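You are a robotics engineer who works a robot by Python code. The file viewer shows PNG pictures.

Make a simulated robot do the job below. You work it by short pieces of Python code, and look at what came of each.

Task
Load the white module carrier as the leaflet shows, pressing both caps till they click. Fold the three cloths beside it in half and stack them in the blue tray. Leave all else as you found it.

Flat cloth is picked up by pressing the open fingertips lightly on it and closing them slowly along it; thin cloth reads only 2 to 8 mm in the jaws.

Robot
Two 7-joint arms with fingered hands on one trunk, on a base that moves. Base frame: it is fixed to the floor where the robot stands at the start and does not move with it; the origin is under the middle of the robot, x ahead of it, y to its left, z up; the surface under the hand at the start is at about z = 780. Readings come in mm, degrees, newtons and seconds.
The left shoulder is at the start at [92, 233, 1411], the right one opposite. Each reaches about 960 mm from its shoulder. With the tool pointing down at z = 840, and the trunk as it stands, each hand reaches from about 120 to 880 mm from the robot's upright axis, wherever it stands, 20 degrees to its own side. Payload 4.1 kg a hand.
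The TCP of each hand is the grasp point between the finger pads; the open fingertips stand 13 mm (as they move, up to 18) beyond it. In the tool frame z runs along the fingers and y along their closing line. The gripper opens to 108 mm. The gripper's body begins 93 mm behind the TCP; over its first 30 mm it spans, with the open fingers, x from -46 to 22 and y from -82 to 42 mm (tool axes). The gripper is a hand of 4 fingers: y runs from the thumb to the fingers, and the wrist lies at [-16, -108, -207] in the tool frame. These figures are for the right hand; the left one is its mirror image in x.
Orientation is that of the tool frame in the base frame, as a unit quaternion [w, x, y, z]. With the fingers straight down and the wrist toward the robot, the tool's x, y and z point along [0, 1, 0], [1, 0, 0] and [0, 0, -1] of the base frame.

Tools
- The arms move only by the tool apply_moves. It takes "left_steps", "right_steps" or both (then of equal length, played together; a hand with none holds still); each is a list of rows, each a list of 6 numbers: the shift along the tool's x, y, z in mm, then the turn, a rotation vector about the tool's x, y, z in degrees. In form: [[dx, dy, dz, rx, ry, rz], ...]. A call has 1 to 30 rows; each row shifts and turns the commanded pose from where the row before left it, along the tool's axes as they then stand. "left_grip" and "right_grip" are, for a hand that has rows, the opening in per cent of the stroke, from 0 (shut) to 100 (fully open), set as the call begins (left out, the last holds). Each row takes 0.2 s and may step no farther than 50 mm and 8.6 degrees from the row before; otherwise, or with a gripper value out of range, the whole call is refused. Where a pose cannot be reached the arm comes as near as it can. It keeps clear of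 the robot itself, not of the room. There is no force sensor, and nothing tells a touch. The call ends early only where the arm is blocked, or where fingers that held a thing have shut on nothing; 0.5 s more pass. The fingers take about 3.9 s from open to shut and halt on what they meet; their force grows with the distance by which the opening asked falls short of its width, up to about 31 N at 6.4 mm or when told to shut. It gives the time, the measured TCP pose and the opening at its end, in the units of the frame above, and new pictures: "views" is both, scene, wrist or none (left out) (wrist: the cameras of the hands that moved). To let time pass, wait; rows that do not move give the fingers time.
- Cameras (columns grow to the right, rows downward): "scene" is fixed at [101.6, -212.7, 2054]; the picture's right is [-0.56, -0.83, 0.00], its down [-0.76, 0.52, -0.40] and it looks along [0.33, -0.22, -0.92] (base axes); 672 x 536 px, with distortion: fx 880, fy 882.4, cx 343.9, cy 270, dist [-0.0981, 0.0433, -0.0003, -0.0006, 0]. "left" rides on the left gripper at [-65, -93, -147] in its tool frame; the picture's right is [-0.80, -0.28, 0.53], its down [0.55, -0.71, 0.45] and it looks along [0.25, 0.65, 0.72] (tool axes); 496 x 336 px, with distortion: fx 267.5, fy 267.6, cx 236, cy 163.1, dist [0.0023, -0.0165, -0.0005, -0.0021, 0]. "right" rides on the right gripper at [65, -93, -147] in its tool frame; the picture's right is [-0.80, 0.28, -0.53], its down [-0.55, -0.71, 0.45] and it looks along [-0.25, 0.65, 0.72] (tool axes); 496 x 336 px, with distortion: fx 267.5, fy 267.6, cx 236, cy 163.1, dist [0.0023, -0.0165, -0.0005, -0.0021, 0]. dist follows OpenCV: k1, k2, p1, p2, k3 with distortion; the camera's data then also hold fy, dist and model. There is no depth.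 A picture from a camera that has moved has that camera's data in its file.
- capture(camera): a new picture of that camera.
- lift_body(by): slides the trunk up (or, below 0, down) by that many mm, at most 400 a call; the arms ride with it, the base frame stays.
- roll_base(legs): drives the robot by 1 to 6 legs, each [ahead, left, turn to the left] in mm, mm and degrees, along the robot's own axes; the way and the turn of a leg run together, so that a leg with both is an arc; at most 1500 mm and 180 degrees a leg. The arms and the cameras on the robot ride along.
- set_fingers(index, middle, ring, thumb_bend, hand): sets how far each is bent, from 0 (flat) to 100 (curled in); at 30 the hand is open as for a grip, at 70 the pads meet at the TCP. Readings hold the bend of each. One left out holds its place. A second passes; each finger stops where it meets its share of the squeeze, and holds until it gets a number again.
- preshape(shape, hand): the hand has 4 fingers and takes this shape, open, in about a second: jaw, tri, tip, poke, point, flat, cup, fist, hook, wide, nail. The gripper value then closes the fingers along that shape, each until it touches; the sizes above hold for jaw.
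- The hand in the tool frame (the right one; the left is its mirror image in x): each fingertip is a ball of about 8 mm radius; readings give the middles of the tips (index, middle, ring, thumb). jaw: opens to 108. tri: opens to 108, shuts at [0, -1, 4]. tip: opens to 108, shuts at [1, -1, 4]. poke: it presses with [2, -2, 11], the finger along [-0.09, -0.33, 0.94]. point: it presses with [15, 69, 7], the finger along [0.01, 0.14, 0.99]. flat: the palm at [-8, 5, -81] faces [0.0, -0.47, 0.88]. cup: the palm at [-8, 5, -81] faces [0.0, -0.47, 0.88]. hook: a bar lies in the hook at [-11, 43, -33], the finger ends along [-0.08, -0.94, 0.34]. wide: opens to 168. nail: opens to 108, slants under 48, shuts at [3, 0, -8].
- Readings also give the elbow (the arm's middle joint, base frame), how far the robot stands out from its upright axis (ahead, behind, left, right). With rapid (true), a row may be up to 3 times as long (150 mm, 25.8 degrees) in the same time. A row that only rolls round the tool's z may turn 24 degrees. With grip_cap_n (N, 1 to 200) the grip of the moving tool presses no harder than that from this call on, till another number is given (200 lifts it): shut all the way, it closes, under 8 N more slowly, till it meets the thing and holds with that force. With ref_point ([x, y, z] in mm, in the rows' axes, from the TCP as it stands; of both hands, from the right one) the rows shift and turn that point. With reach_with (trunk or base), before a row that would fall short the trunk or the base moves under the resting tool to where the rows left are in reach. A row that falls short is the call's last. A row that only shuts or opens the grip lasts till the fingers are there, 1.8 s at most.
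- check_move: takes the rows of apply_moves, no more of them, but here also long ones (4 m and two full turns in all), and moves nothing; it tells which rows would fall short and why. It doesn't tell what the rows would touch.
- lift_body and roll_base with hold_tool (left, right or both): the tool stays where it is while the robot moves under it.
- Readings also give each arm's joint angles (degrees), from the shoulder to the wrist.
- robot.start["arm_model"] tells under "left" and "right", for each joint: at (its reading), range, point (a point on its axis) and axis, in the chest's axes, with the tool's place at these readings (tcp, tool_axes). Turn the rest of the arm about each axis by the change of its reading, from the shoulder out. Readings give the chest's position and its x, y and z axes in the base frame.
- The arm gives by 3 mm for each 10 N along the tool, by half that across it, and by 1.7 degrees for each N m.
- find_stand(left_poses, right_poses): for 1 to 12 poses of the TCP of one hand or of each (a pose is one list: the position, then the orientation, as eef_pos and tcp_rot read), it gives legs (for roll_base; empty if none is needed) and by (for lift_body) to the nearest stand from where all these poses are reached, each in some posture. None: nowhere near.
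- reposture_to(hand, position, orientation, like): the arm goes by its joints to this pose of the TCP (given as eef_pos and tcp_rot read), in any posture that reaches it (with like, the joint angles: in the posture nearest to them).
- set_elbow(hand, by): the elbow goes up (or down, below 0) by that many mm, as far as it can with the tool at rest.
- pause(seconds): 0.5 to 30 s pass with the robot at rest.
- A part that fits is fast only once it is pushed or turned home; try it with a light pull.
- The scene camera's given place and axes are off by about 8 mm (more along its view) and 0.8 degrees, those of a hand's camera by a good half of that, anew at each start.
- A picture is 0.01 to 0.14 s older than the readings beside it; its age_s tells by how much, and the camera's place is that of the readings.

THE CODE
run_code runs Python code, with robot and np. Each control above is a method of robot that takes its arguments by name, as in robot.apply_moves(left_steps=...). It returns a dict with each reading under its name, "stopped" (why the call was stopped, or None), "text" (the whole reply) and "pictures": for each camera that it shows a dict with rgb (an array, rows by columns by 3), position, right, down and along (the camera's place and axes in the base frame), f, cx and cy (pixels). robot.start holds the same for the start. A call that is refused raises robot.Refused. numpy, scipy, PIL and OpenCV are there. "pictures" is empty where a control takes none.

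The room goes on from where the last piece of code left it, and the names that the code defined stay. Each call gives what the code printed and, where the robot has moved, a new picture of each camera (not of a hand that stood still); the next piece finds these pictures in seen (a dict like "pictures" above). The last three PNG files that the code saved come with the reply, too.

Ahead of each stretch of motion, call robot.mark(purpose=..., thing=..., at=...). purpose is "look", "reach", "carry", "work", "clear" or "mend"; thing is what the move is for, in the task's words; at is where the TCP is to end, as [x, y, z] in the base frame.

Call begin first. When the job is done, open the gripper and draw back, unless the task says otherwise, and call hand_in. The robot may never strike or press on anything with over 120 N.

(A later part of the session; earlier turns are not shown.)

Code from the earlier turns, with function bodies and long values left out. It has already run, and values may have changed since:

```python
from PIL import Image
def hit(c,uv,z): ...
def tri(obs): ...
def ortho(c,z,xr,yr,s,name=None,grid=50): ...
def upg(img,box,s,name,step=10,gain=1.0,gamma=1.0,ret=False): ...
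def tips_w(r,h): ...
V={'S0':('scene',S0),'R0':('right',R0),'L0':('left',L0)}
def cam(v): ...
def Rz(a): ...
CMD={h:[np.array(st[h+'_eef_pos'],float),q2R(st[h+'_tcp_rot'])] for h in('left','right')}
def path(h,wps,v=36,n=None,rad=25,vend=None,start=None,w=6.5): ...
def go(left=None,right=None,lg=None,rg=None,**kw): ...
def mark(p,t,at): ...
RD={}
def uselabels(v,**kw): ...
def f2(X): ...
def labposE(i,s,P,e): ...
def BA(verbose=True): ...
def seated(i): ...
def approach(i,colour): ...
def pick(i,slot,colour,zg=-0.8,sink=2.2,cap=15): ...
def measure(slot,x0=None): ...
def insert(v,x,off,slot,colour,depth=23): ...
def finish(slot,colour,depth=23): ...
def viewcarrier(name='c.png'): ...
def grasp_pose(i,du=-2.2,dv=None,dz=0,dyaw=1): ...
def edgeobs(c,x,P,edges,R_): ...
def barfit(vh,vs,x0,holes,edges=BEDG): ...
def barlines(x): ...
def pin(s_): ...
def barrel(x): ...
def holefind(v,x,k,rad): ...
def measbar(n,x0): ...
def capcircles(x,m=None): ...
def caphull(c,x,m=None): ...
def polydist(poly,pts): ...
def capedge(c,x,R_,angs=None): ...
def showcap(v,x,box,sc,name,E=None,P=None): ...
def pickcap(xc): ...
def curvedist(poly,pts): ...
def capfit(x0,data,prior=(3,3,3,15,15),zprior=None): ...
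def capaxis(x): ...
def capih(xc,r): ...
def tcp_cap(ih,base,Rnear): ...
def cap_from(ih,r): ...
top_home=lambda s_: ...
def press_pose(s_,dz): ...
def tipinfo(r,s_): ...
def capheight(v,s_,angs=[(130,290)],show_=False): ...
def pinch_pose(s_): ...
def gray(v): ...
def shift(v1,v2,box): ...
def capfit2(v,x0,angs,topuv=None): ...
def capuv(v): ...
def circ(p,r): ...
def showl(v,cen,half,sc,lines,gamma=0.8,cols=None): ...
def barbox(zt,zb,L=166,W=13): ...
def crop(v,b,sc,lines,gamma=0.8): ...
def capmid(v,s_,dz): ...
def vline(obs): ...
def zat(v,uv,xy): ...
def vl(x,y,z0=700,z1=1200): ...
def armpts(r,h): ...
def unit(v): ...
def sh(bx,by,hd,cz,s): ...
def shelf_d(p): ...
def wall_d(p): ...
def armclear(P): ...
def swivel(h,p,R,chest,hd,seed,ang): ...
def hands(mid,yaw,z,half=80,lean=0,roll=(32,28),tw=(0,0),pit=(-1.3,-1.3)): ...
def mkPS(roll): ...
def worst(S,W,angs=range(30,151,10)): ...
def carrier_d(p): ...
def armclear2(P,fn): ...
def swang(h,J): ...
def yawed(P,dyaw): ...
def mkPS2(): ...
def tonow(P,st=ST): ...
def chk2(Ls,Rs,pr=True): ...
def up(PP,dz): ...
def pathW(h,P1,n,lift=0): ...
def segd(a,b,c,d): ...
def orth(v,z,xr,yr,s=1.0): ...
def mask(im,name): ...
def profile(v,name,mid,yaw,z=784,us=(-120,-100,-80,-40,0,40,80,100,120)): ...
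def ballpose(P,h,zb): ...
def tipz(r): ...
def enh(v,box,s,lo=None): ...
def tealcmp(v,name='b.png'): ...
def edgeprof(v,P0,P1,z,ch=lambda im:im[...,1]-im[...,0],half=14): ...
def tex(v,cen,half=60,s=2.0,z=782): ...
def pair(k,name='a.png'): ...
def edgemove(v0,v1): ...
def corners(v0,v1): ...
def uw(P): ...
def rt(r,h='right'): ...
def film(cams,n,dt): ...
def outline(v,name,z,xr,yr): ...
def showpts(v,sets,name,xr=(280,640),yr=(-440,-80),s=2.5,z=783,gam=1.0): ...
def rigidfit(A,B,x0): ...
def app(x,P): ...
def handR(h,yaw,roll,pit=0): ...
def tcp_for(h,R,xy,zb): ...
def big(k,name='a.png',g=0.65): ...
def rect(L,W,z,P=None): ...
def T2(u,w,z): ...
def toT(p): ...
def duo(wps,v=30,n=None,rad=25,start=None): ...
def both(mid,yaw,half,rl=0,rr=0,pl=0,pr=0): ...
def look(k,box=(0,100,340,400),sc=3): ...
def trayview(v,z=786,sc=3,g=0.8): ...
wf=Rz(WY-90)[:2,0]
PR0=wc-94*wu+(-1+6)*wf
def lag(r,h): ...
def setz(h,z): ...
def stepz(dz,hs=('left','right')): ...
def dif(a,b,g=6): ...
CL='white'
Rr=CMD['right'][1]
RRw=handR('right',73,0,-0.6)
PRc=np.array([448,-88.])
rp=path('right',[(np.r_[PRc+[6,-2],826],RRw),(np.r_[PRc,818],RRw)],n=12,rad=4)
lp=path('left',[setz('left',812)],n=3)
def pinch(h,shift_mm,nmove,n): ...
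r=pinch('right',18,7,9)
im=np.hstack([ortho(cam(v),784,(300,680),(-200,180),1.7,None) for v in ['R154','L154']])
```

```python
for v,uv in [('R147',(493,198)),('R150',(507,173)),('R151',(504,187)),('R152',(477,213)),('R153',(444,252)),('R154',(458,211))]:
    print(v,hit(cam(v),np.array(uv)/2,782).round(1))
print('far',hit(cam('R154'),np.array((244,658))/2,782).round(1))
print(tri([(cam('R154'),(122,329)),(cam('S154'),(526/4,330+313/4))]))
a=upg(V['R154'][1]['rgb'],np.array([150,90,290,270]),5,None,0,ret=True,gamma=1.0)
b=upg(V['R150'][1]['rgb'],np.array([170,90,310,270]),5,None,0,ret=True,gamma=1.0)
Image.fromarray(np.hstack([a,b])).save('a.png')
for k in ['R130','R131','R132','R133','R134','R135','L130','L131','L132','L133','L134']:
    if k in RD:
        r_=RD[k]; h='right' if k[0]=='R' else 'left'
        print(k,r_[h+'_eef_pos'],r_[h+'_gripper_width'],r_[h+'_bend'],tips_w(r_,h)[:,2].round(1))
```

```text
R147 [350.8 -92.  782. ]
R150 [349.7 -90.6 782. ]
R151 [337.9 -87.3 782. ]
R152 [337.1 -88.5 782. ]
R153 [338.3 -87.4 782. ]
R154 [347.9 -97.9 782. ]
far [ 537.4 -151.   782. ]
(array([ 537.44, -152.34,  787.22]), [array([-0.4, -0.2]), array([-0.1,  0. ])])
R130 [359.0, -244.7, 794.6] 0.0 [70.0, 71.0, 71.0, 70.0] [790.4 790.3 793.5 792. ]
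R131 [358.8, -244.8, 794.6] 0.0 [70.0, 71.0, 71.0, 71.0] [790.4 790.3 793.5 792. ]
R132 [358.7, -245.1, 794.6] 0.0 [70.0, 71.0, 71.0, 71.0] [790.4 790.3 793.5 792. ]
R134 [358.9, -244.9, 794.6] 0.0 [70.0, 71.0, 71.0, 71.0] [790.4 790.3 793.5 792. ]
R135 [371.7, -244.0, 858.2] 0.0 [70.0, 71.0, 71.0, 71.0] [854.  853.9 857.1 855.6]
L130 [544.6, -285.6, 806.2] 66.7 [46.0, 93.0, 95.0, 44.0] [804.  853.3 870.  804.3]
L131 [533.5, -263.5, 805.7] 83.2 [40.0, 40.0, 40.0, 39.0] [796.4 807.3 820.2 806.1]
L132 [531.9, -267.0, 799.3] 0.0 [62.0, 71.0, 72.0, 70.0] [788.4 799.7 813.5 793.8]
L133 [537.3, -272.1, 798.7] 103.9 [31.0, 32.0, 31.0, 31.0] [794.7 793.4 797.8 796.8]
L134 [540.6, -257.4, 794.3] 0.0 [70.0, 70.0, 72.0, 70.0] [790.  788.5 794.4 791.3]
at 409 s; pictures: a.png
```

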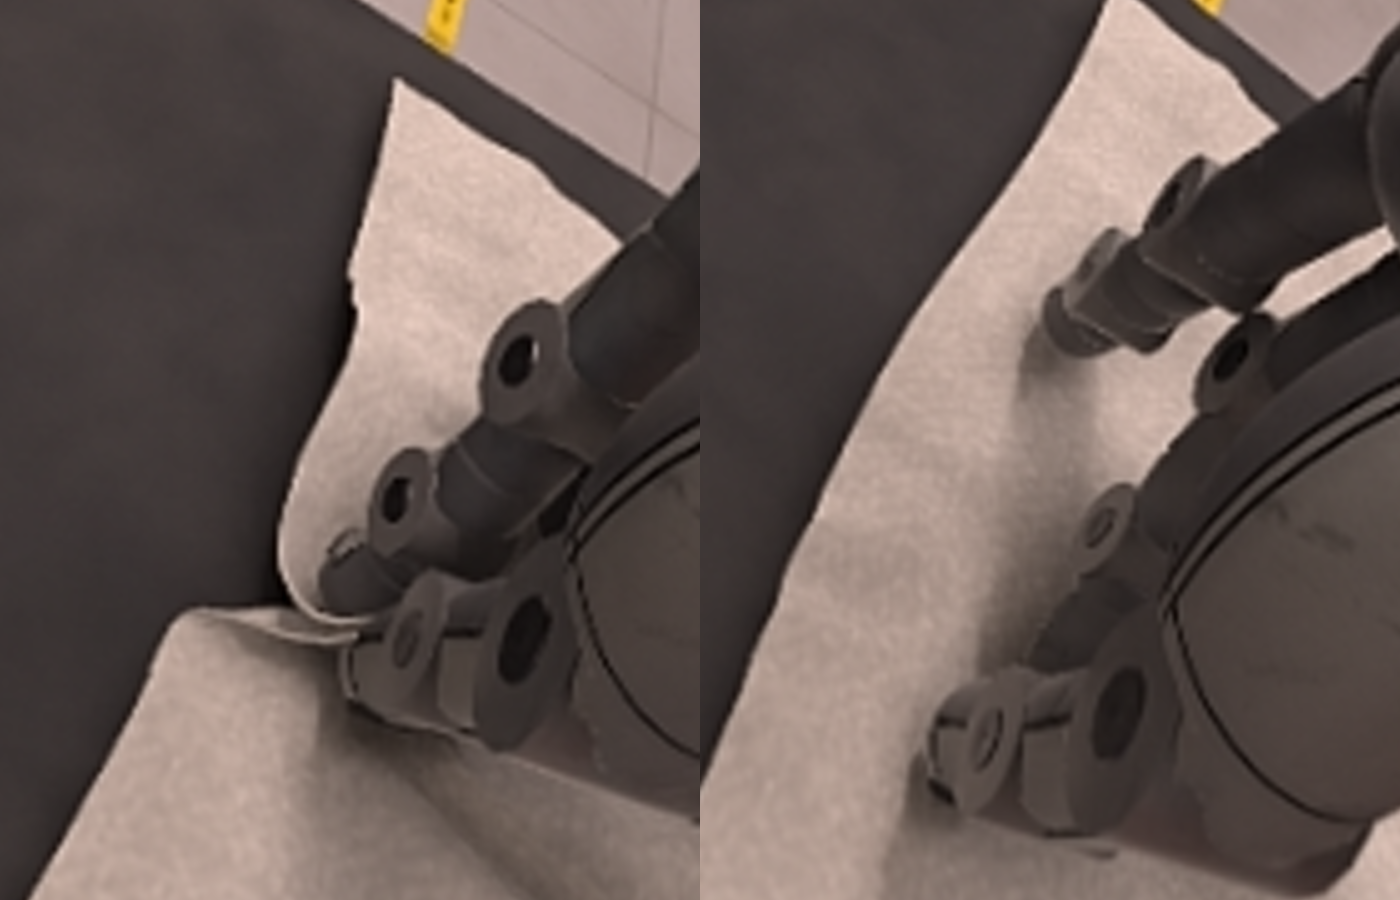

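```python
p,R=CMD['right']; yv=unit(np.r_[R[:2,1],0]); inw=np.r_[Rz(73)[:2,0],0]
pa=p+11.5*yv+5*inw
RLw=handR('left',75,0,0.3); lf=Rz(75-90)[:2,0]; PLc=np.array([506,91.]); PL1=PLc-10*lf
rp=path('right',[(pa+[0,0,1.5],R)],n=5)
lp=path('left',[(np.r_[PL1,803],RLw)],n=5)
mark('mend','white cloth',pa)
r=go(left=lp,right=rp,rg=22)
print(tips_w(r,'right').round(1),tips_w(r,'left').round(1))
look(155,box=(0,330,240,536),sc=4)
im=np.hstack([ortho(cam(v),785,(300,680),(-200,180),1.7,None) for v in ['R155','L155']]); Image.fromarray(im).save('b.png')
```

```text
left t 410.2 pos [497.4  94.4 803.4] err [1.06 0.81 0.4 ] roterr [ 0.   -0.2   0.28] w 105.1 q [  55.   92. -112.  117.  -26.  -15.  110.]
right t 410.2 pos [455.1 -85.8 797.4] err [-0.58 -0.68 -0.1 ] roterr [ 0.   -0.16 -0.17] w 23.8 q [  82.   -1. -106.   60.  -41.   58.   78.]
[[433.4 -88.9 793.3]
 [438.9 -70.8 793.8]
 [444.1 -53.2 798.2]
 [475.  -90.9 794.1]] [[551.7  69.7 798.1]
 [557.8  87.7 799.5]
 [563.4 105.8 803.4]
 [442.  116.3 801.3]]
at 410 s; pictures: scene, right, left, s.png, a.png, b.png
```

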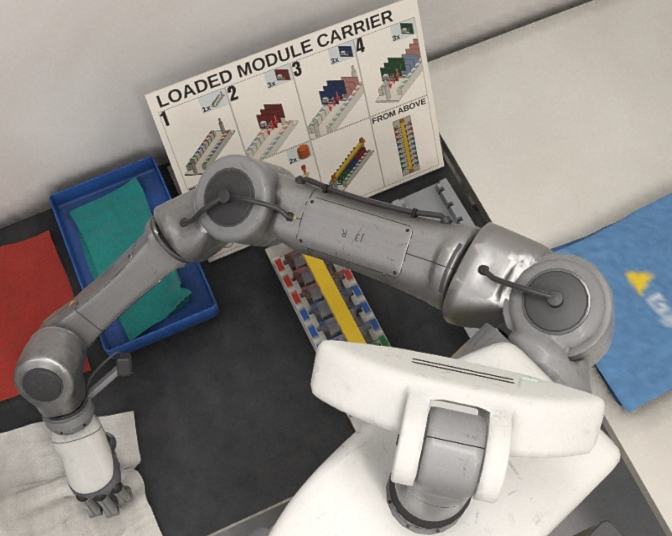

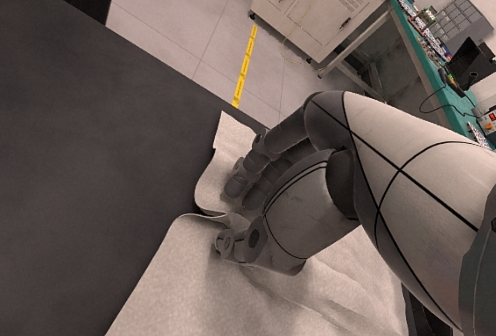

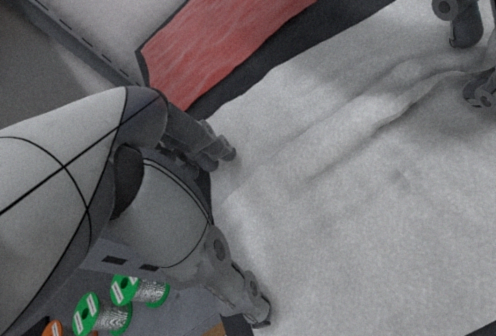

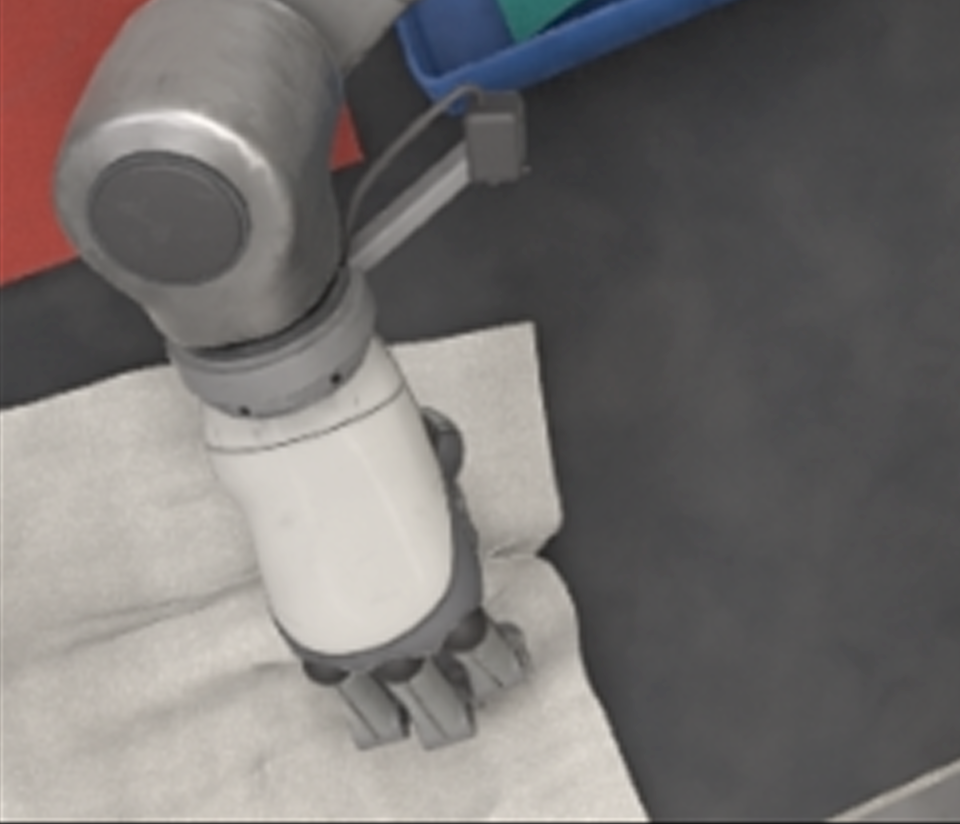

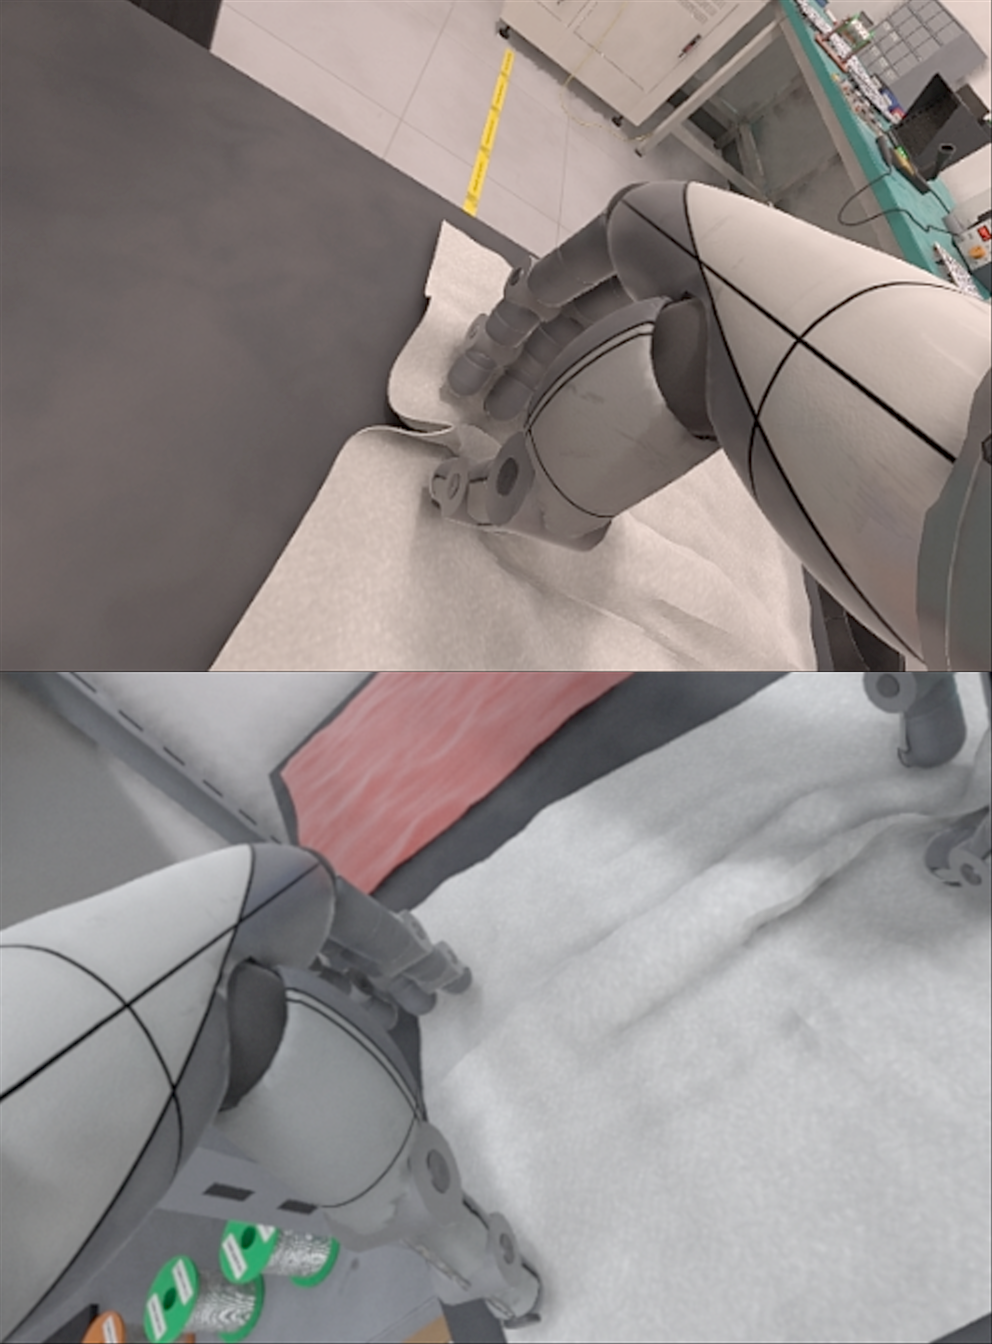

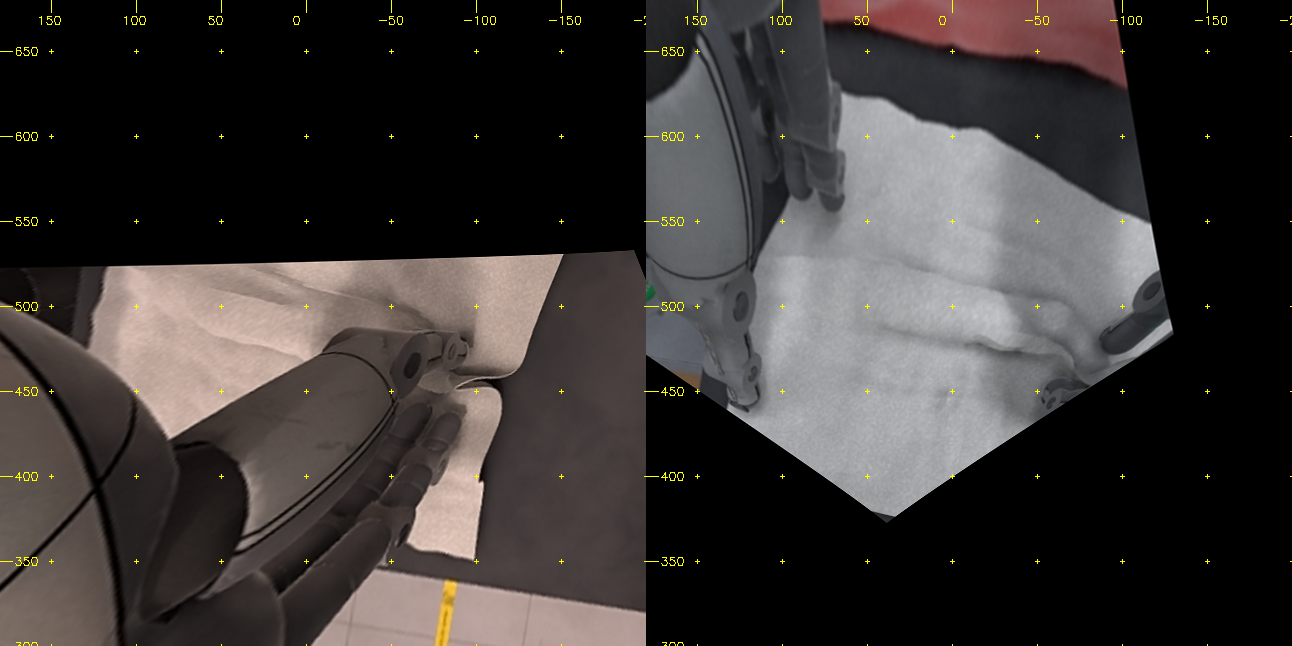

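```python
mark('reach','white cloth',pa)
r=go(right=path('right',[setz('right',794.4)],n=2),left=path('left',[setz('left',798)],n=2))
r=pinch('right',-14,4,7)
print(r['stopped'],r['right_fingertips'],r['right_bend'])
look(156,box=(0,330,240,536),sc=4)
im=np.hstack([ortho(cam(v),785,(300,680),(-200,180),1.7,None) for v in ['R156','L156']]); Image.fromarray(im).save('b.png')
```

```text
left t 411.0 pos [497.8  94.4 798.6] err [1.46 0.81 0.6 ] roterr [ 0.   -0.2   0.28] w 105.1 q [  54.   92. -111.  116.  -27.  -15.  111.]
right t 411.0 pos [454.5 -85.8 794.2] err [-1.18 -0.68 -0.2 ] roterr [ 0.   -0.16 -0.17] w 23.8 q [  82.   -1. -106.   60.  -41.   58.   77.]
right t 412.8 pos [441.7 -81.4 796.2] err [-0.59 -0.37  1.8 ] roterr [ 0.   -0.16 -0.17] w 0.0 q [  82.   -2. -106.   61.  -42.   56.   79.]
None [[11.2, 4.9, 4.8], [-10.3, 1.8, 4.9], [-26.5, 0.1, 0.0], [1.3, -8.6, 5.5]] [69.0, 71.0, 72.0, 70.0]
at 413 s; pictures: scene, right, left, s.png, a.png, b.png
```

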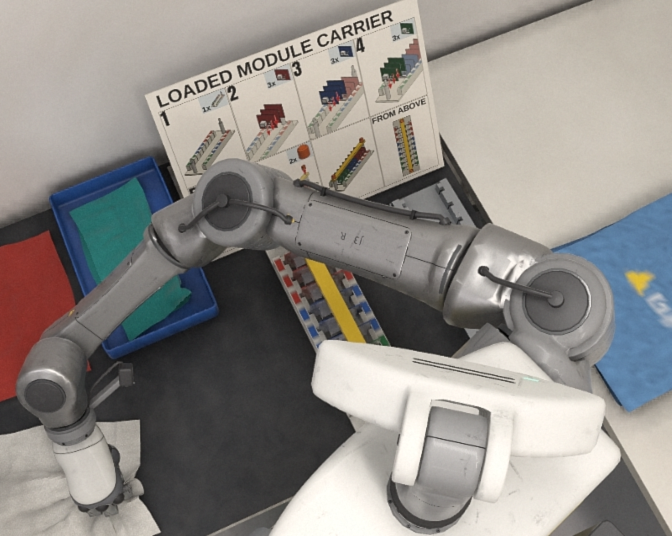

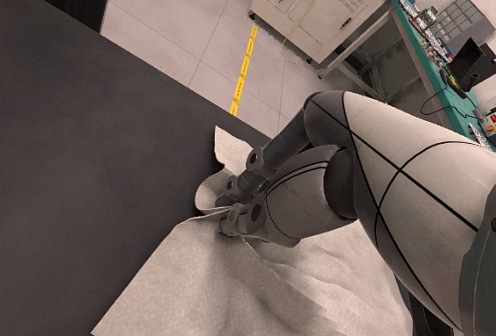

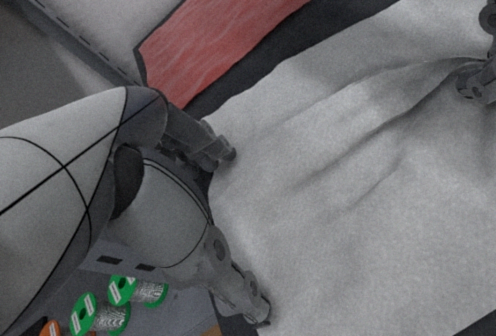

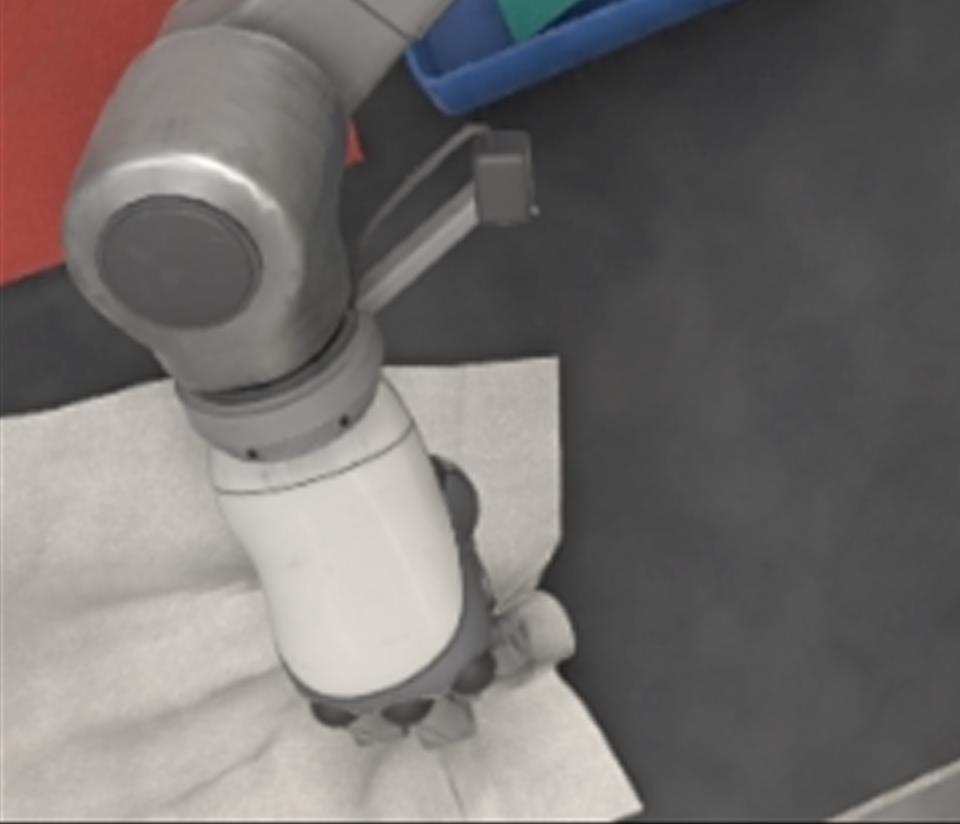

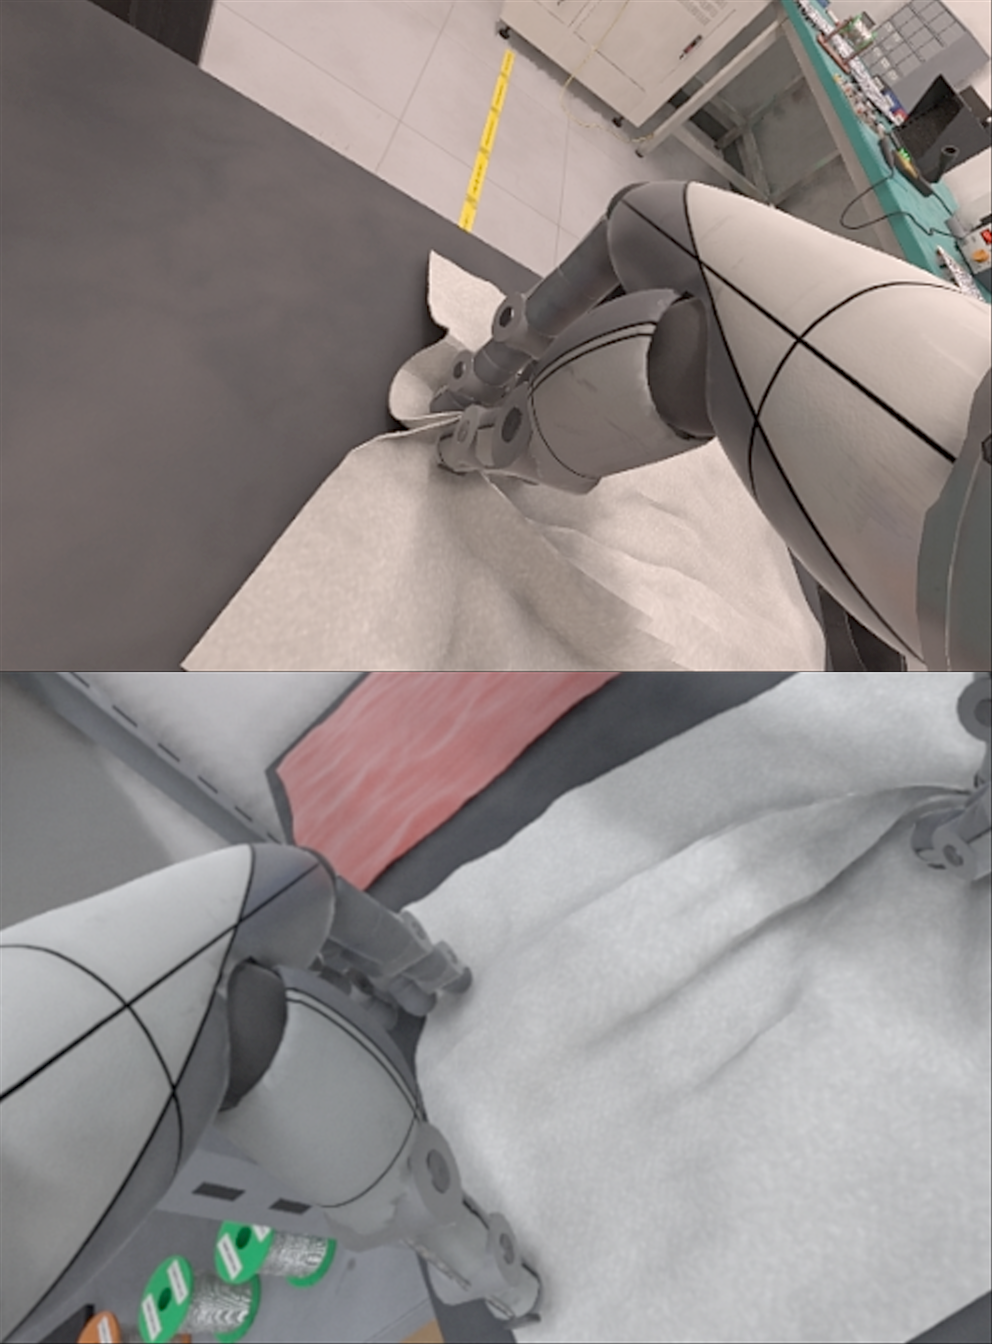

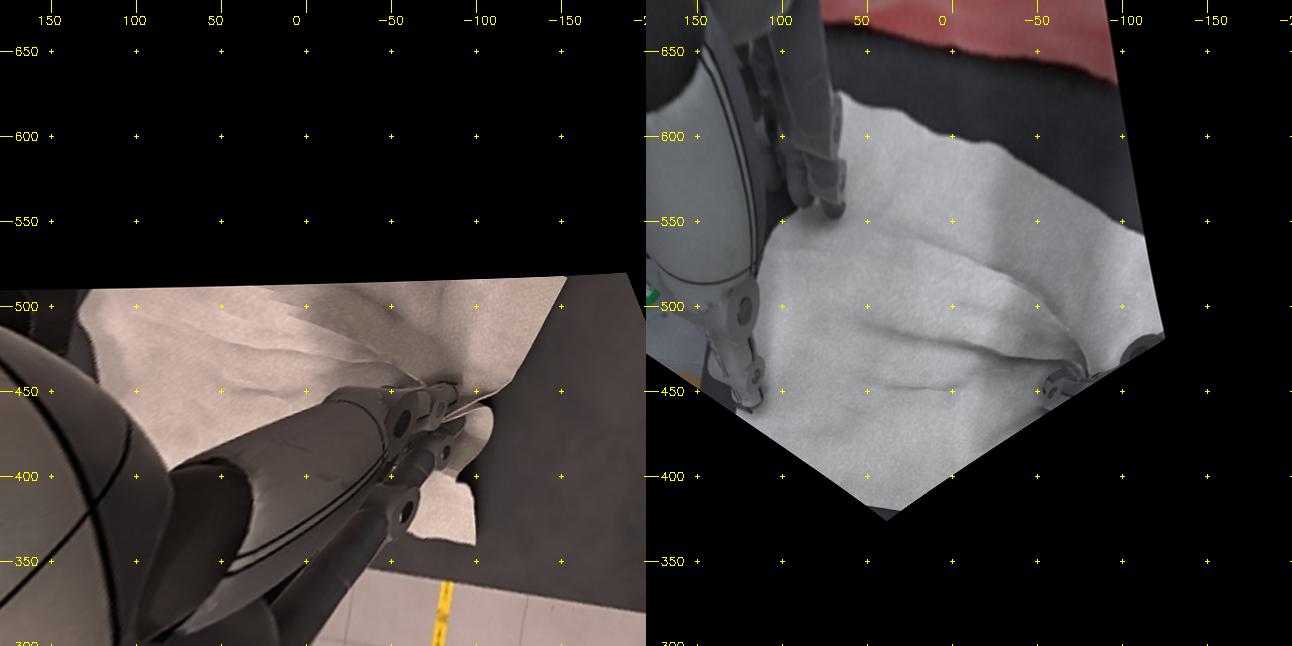

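```python
PL1=np.array([490.0,83.0]); RLw=handR('left',73,0,0.3)
mark('reach','white cloth',np.r_[PL1,793.4])
lp=path('left',[(np.r_[CMD['left'][0][:2],803],RLw),(np.r_[PL1,802],RLw),(np.r_[PL1,793.4],RLw)],n=6,rad=3)
r=go(left=lp,right=path('right',[setz('right',798)],n=2))
print(tips_w(r,'left').round(1),r['left_bend'])
look(157,box=(0,330,240,536),sc=4)
```

```text
left t 414.7 pos [491.3  84.2 793.7] err [1.3 1.2 0.3] roterr [-0.21  0.07  0.09] w 105.1 q [  52.   91. -110.  117.  -28.  -16.  110.]
right t 414.7 pos [441.4 -81.9 798. ] err [-0.89 -0.87  0.  ] roterr [ 0.   -0.16 -0.17] w 0.0 q [  83.   -2. -106.   61.  -42.   56.   79.]
[[544.8  57.8 788.6]
 [551.4  75.7 790. ]
 [557.7  93.5 794. ]
 [436.6 107.8 791.4]] [32.0, 31.0, 31.0, 31.0]
at 415 s; pictures: scene, left, s.png, a.png
```

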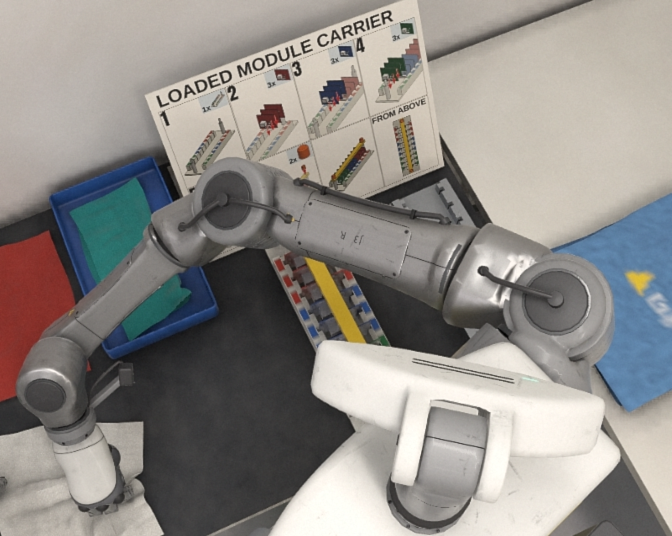

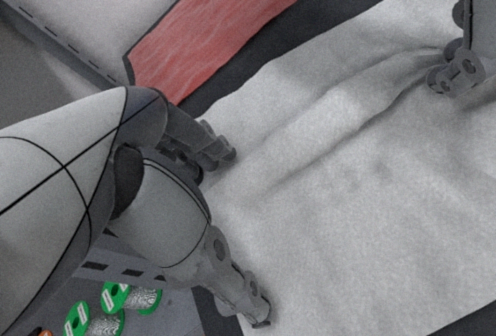

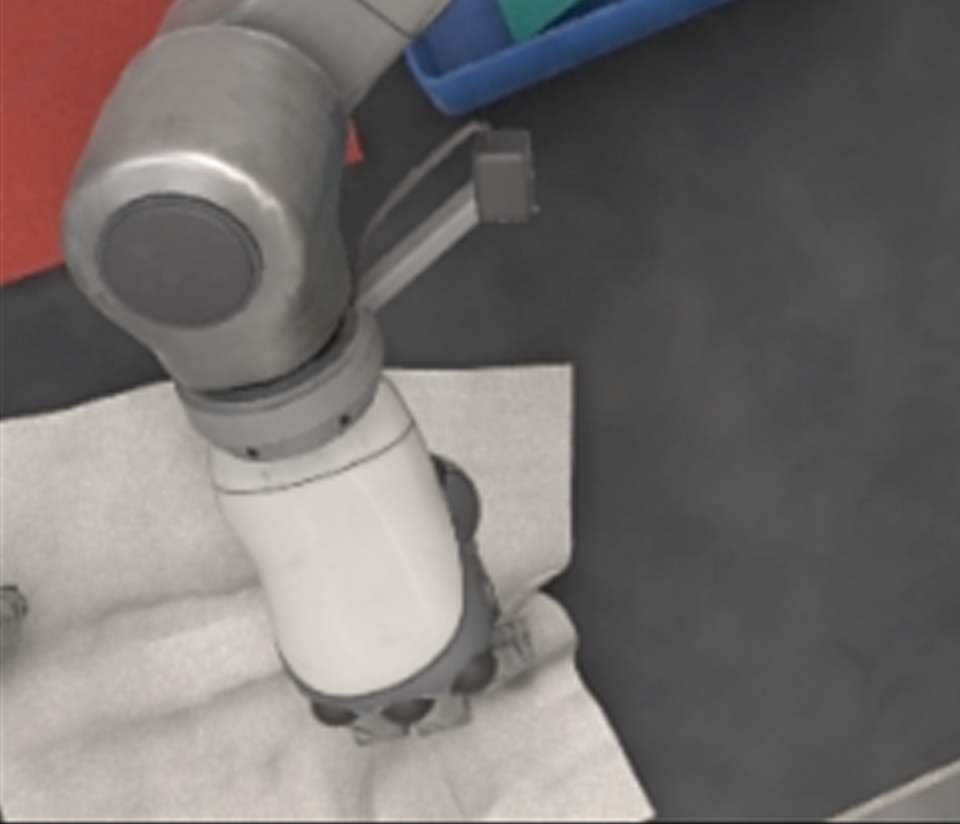

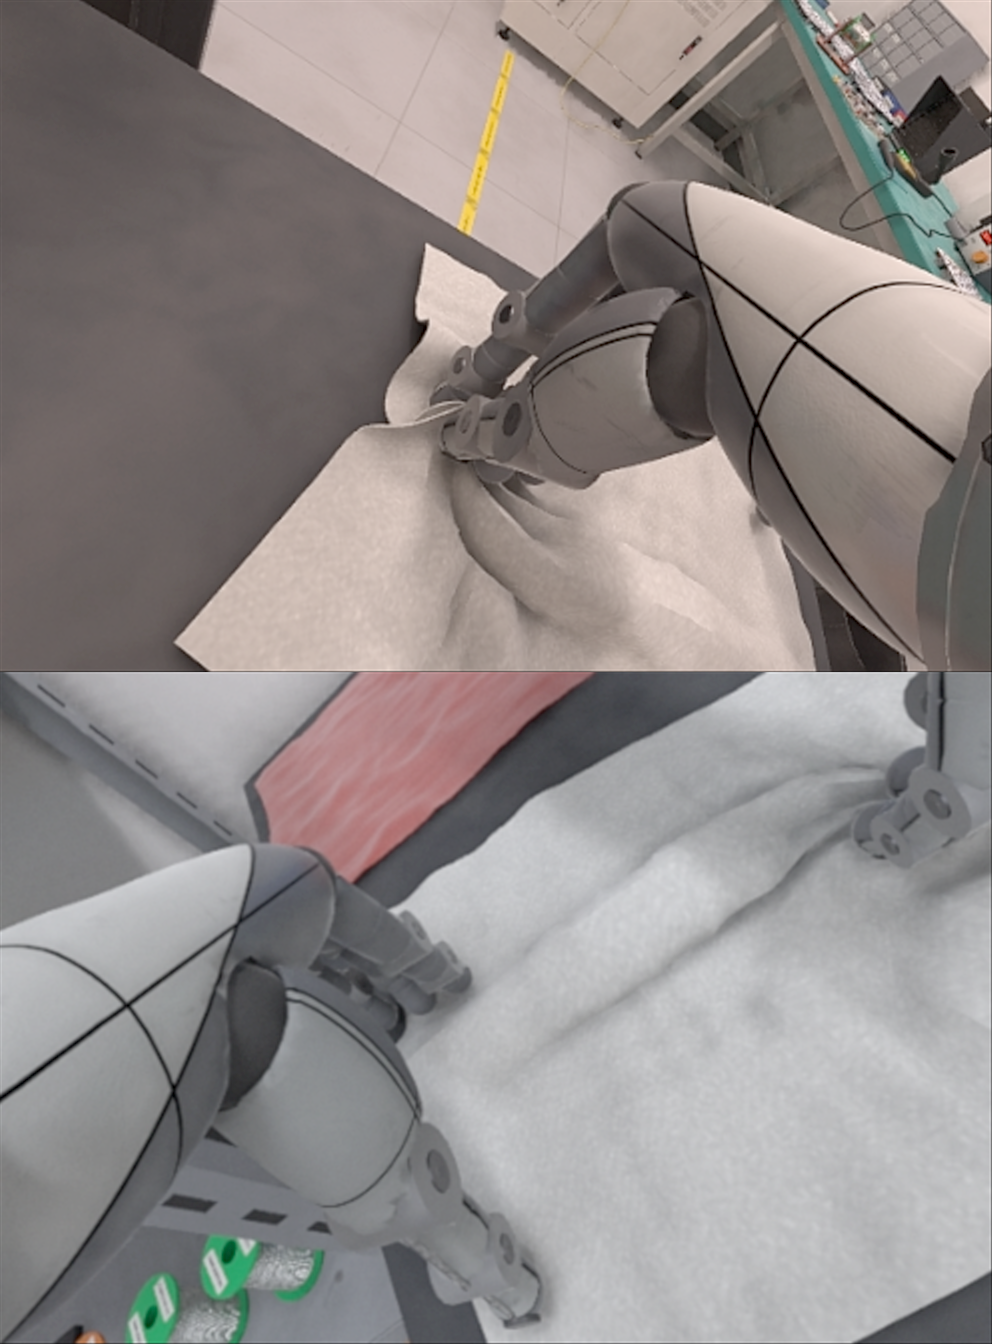

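```python
r=pinch('left',22,17,19)
print(r['stopped'],r['left_fingertips'],r['left_bend'])
look(158,box=(0,330,240,536),sc=4)
im=np.hstack([ortho(cam(v),785,(300,680),(-200,180),1.7,None) for v in ['R158','L158']]); Image.fromarray(im).save('b.png')
```

```text
left t 419.0 pos [470.4  90.7 793.9] err [1.44 1.27 0.5 ] roterr [-0.21  0.07  0.09] w 25.1 q [  47.   94. -106.  118.  -33.  -15.  112.]
None [[-7.6, 58.7, 3.8], [8.7, 0.1, 4.7], [26.5, 2.1, -0.4], [-0.7, -10.9, 4.1]] [31.0, 71.0, 72.0, 69.0]
at 420 s; pictures: scene, left, s.png, a.png, b.png
```

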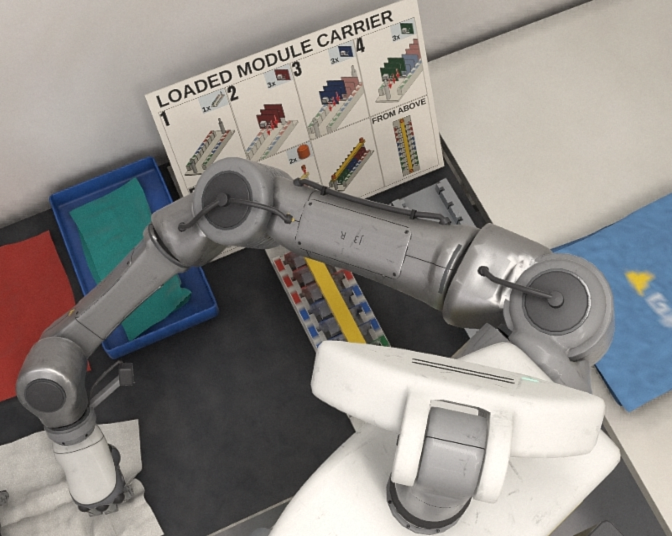

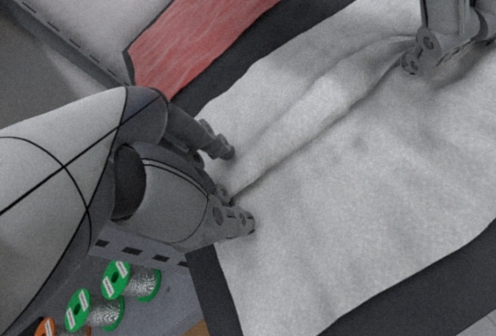

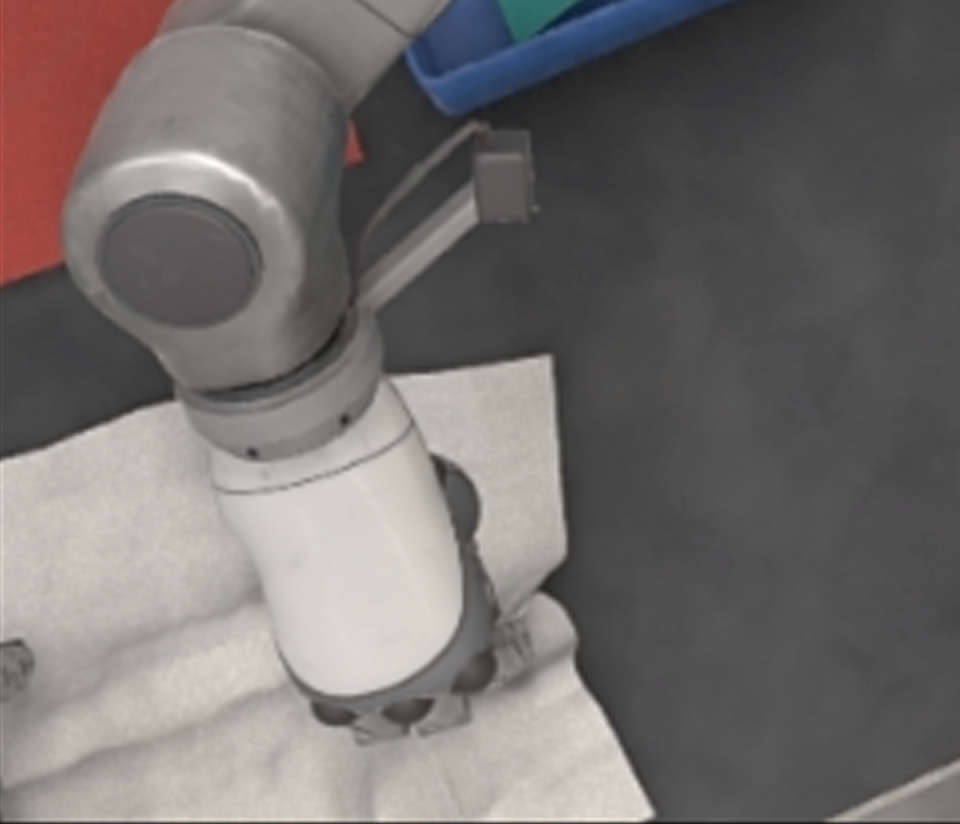

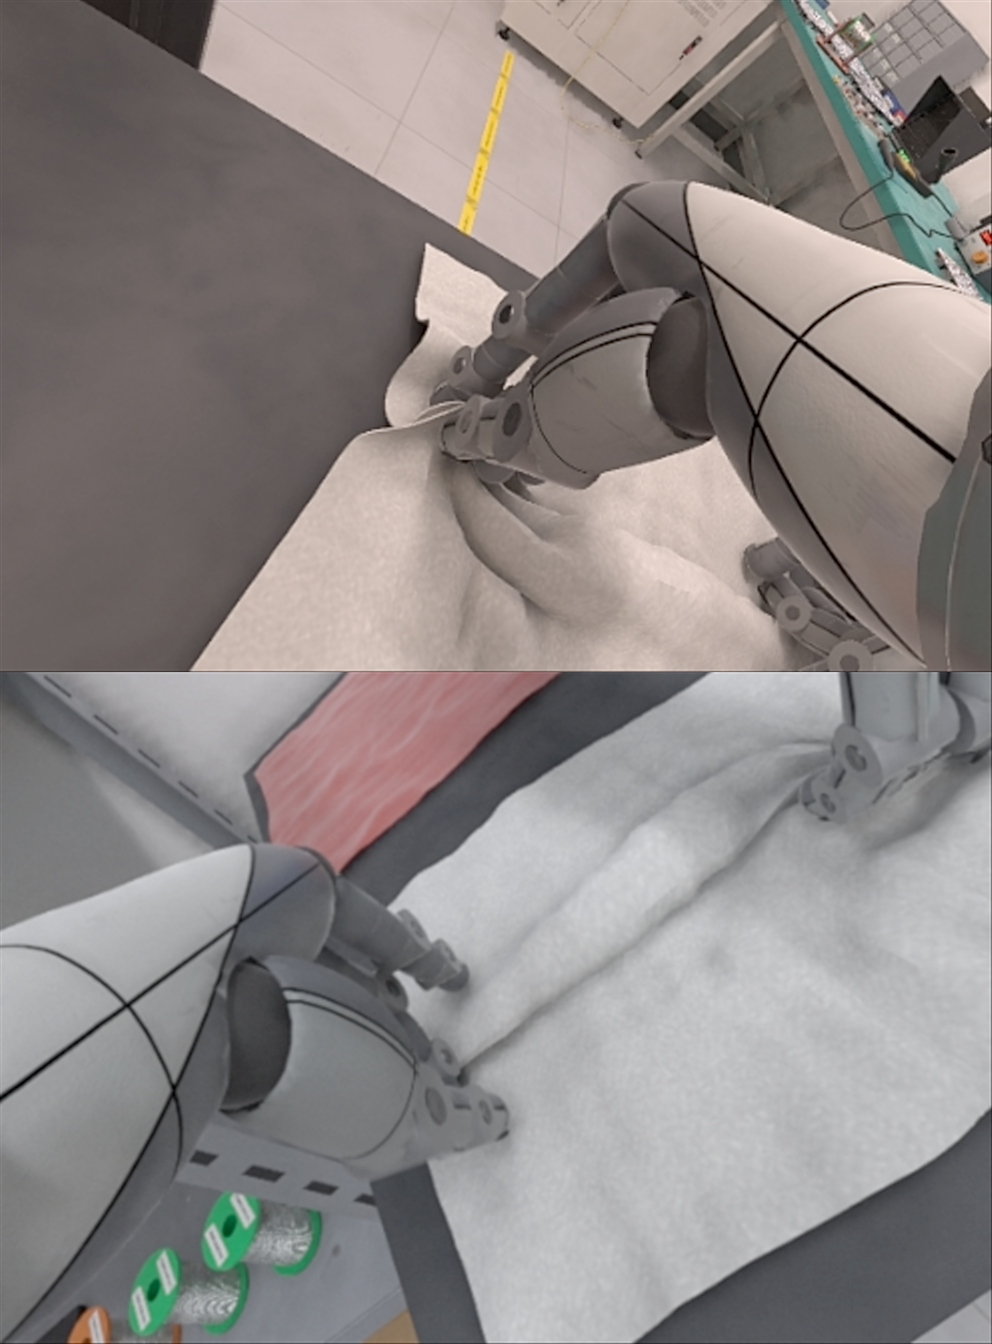

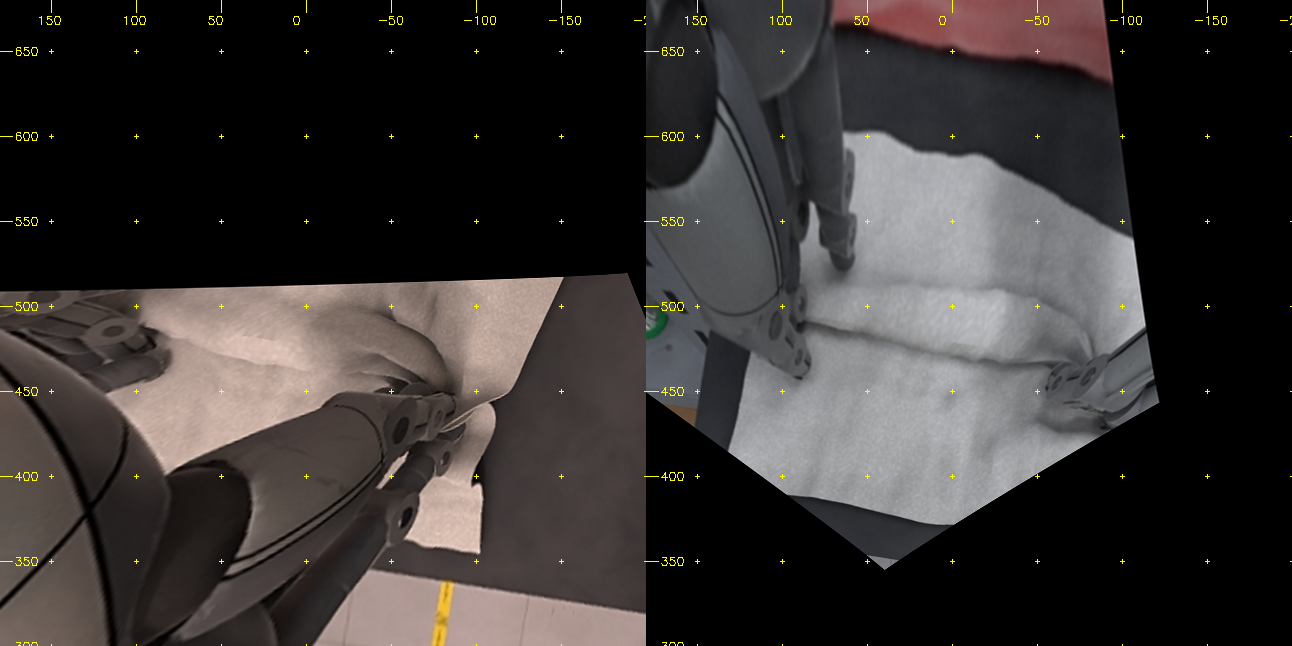

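```python
mark('mend','white cloth',setz('left',812)[0])
r=go(left=path('left',[setz('left',812)],n=3))
look(159,box=(0,330,240,536),sc=4)
im=np.hstack([ortho(cam(v),785,(300,680),(-200,180),1.7,None) for v in ['R159','L159']]); Image.fromarray(im).save('b.png')
```

```text
left t 420.6 pos [470.2  90.9 812.4] err [1.24 1.47 0.4 ] roterr [-0.21  0.07  0.09] w 17.7 q [  51.   96. -109.  120.  -29.  -14.  109.]
at 421 s; pictures: scene, left, s.png, a.png, b.png
```

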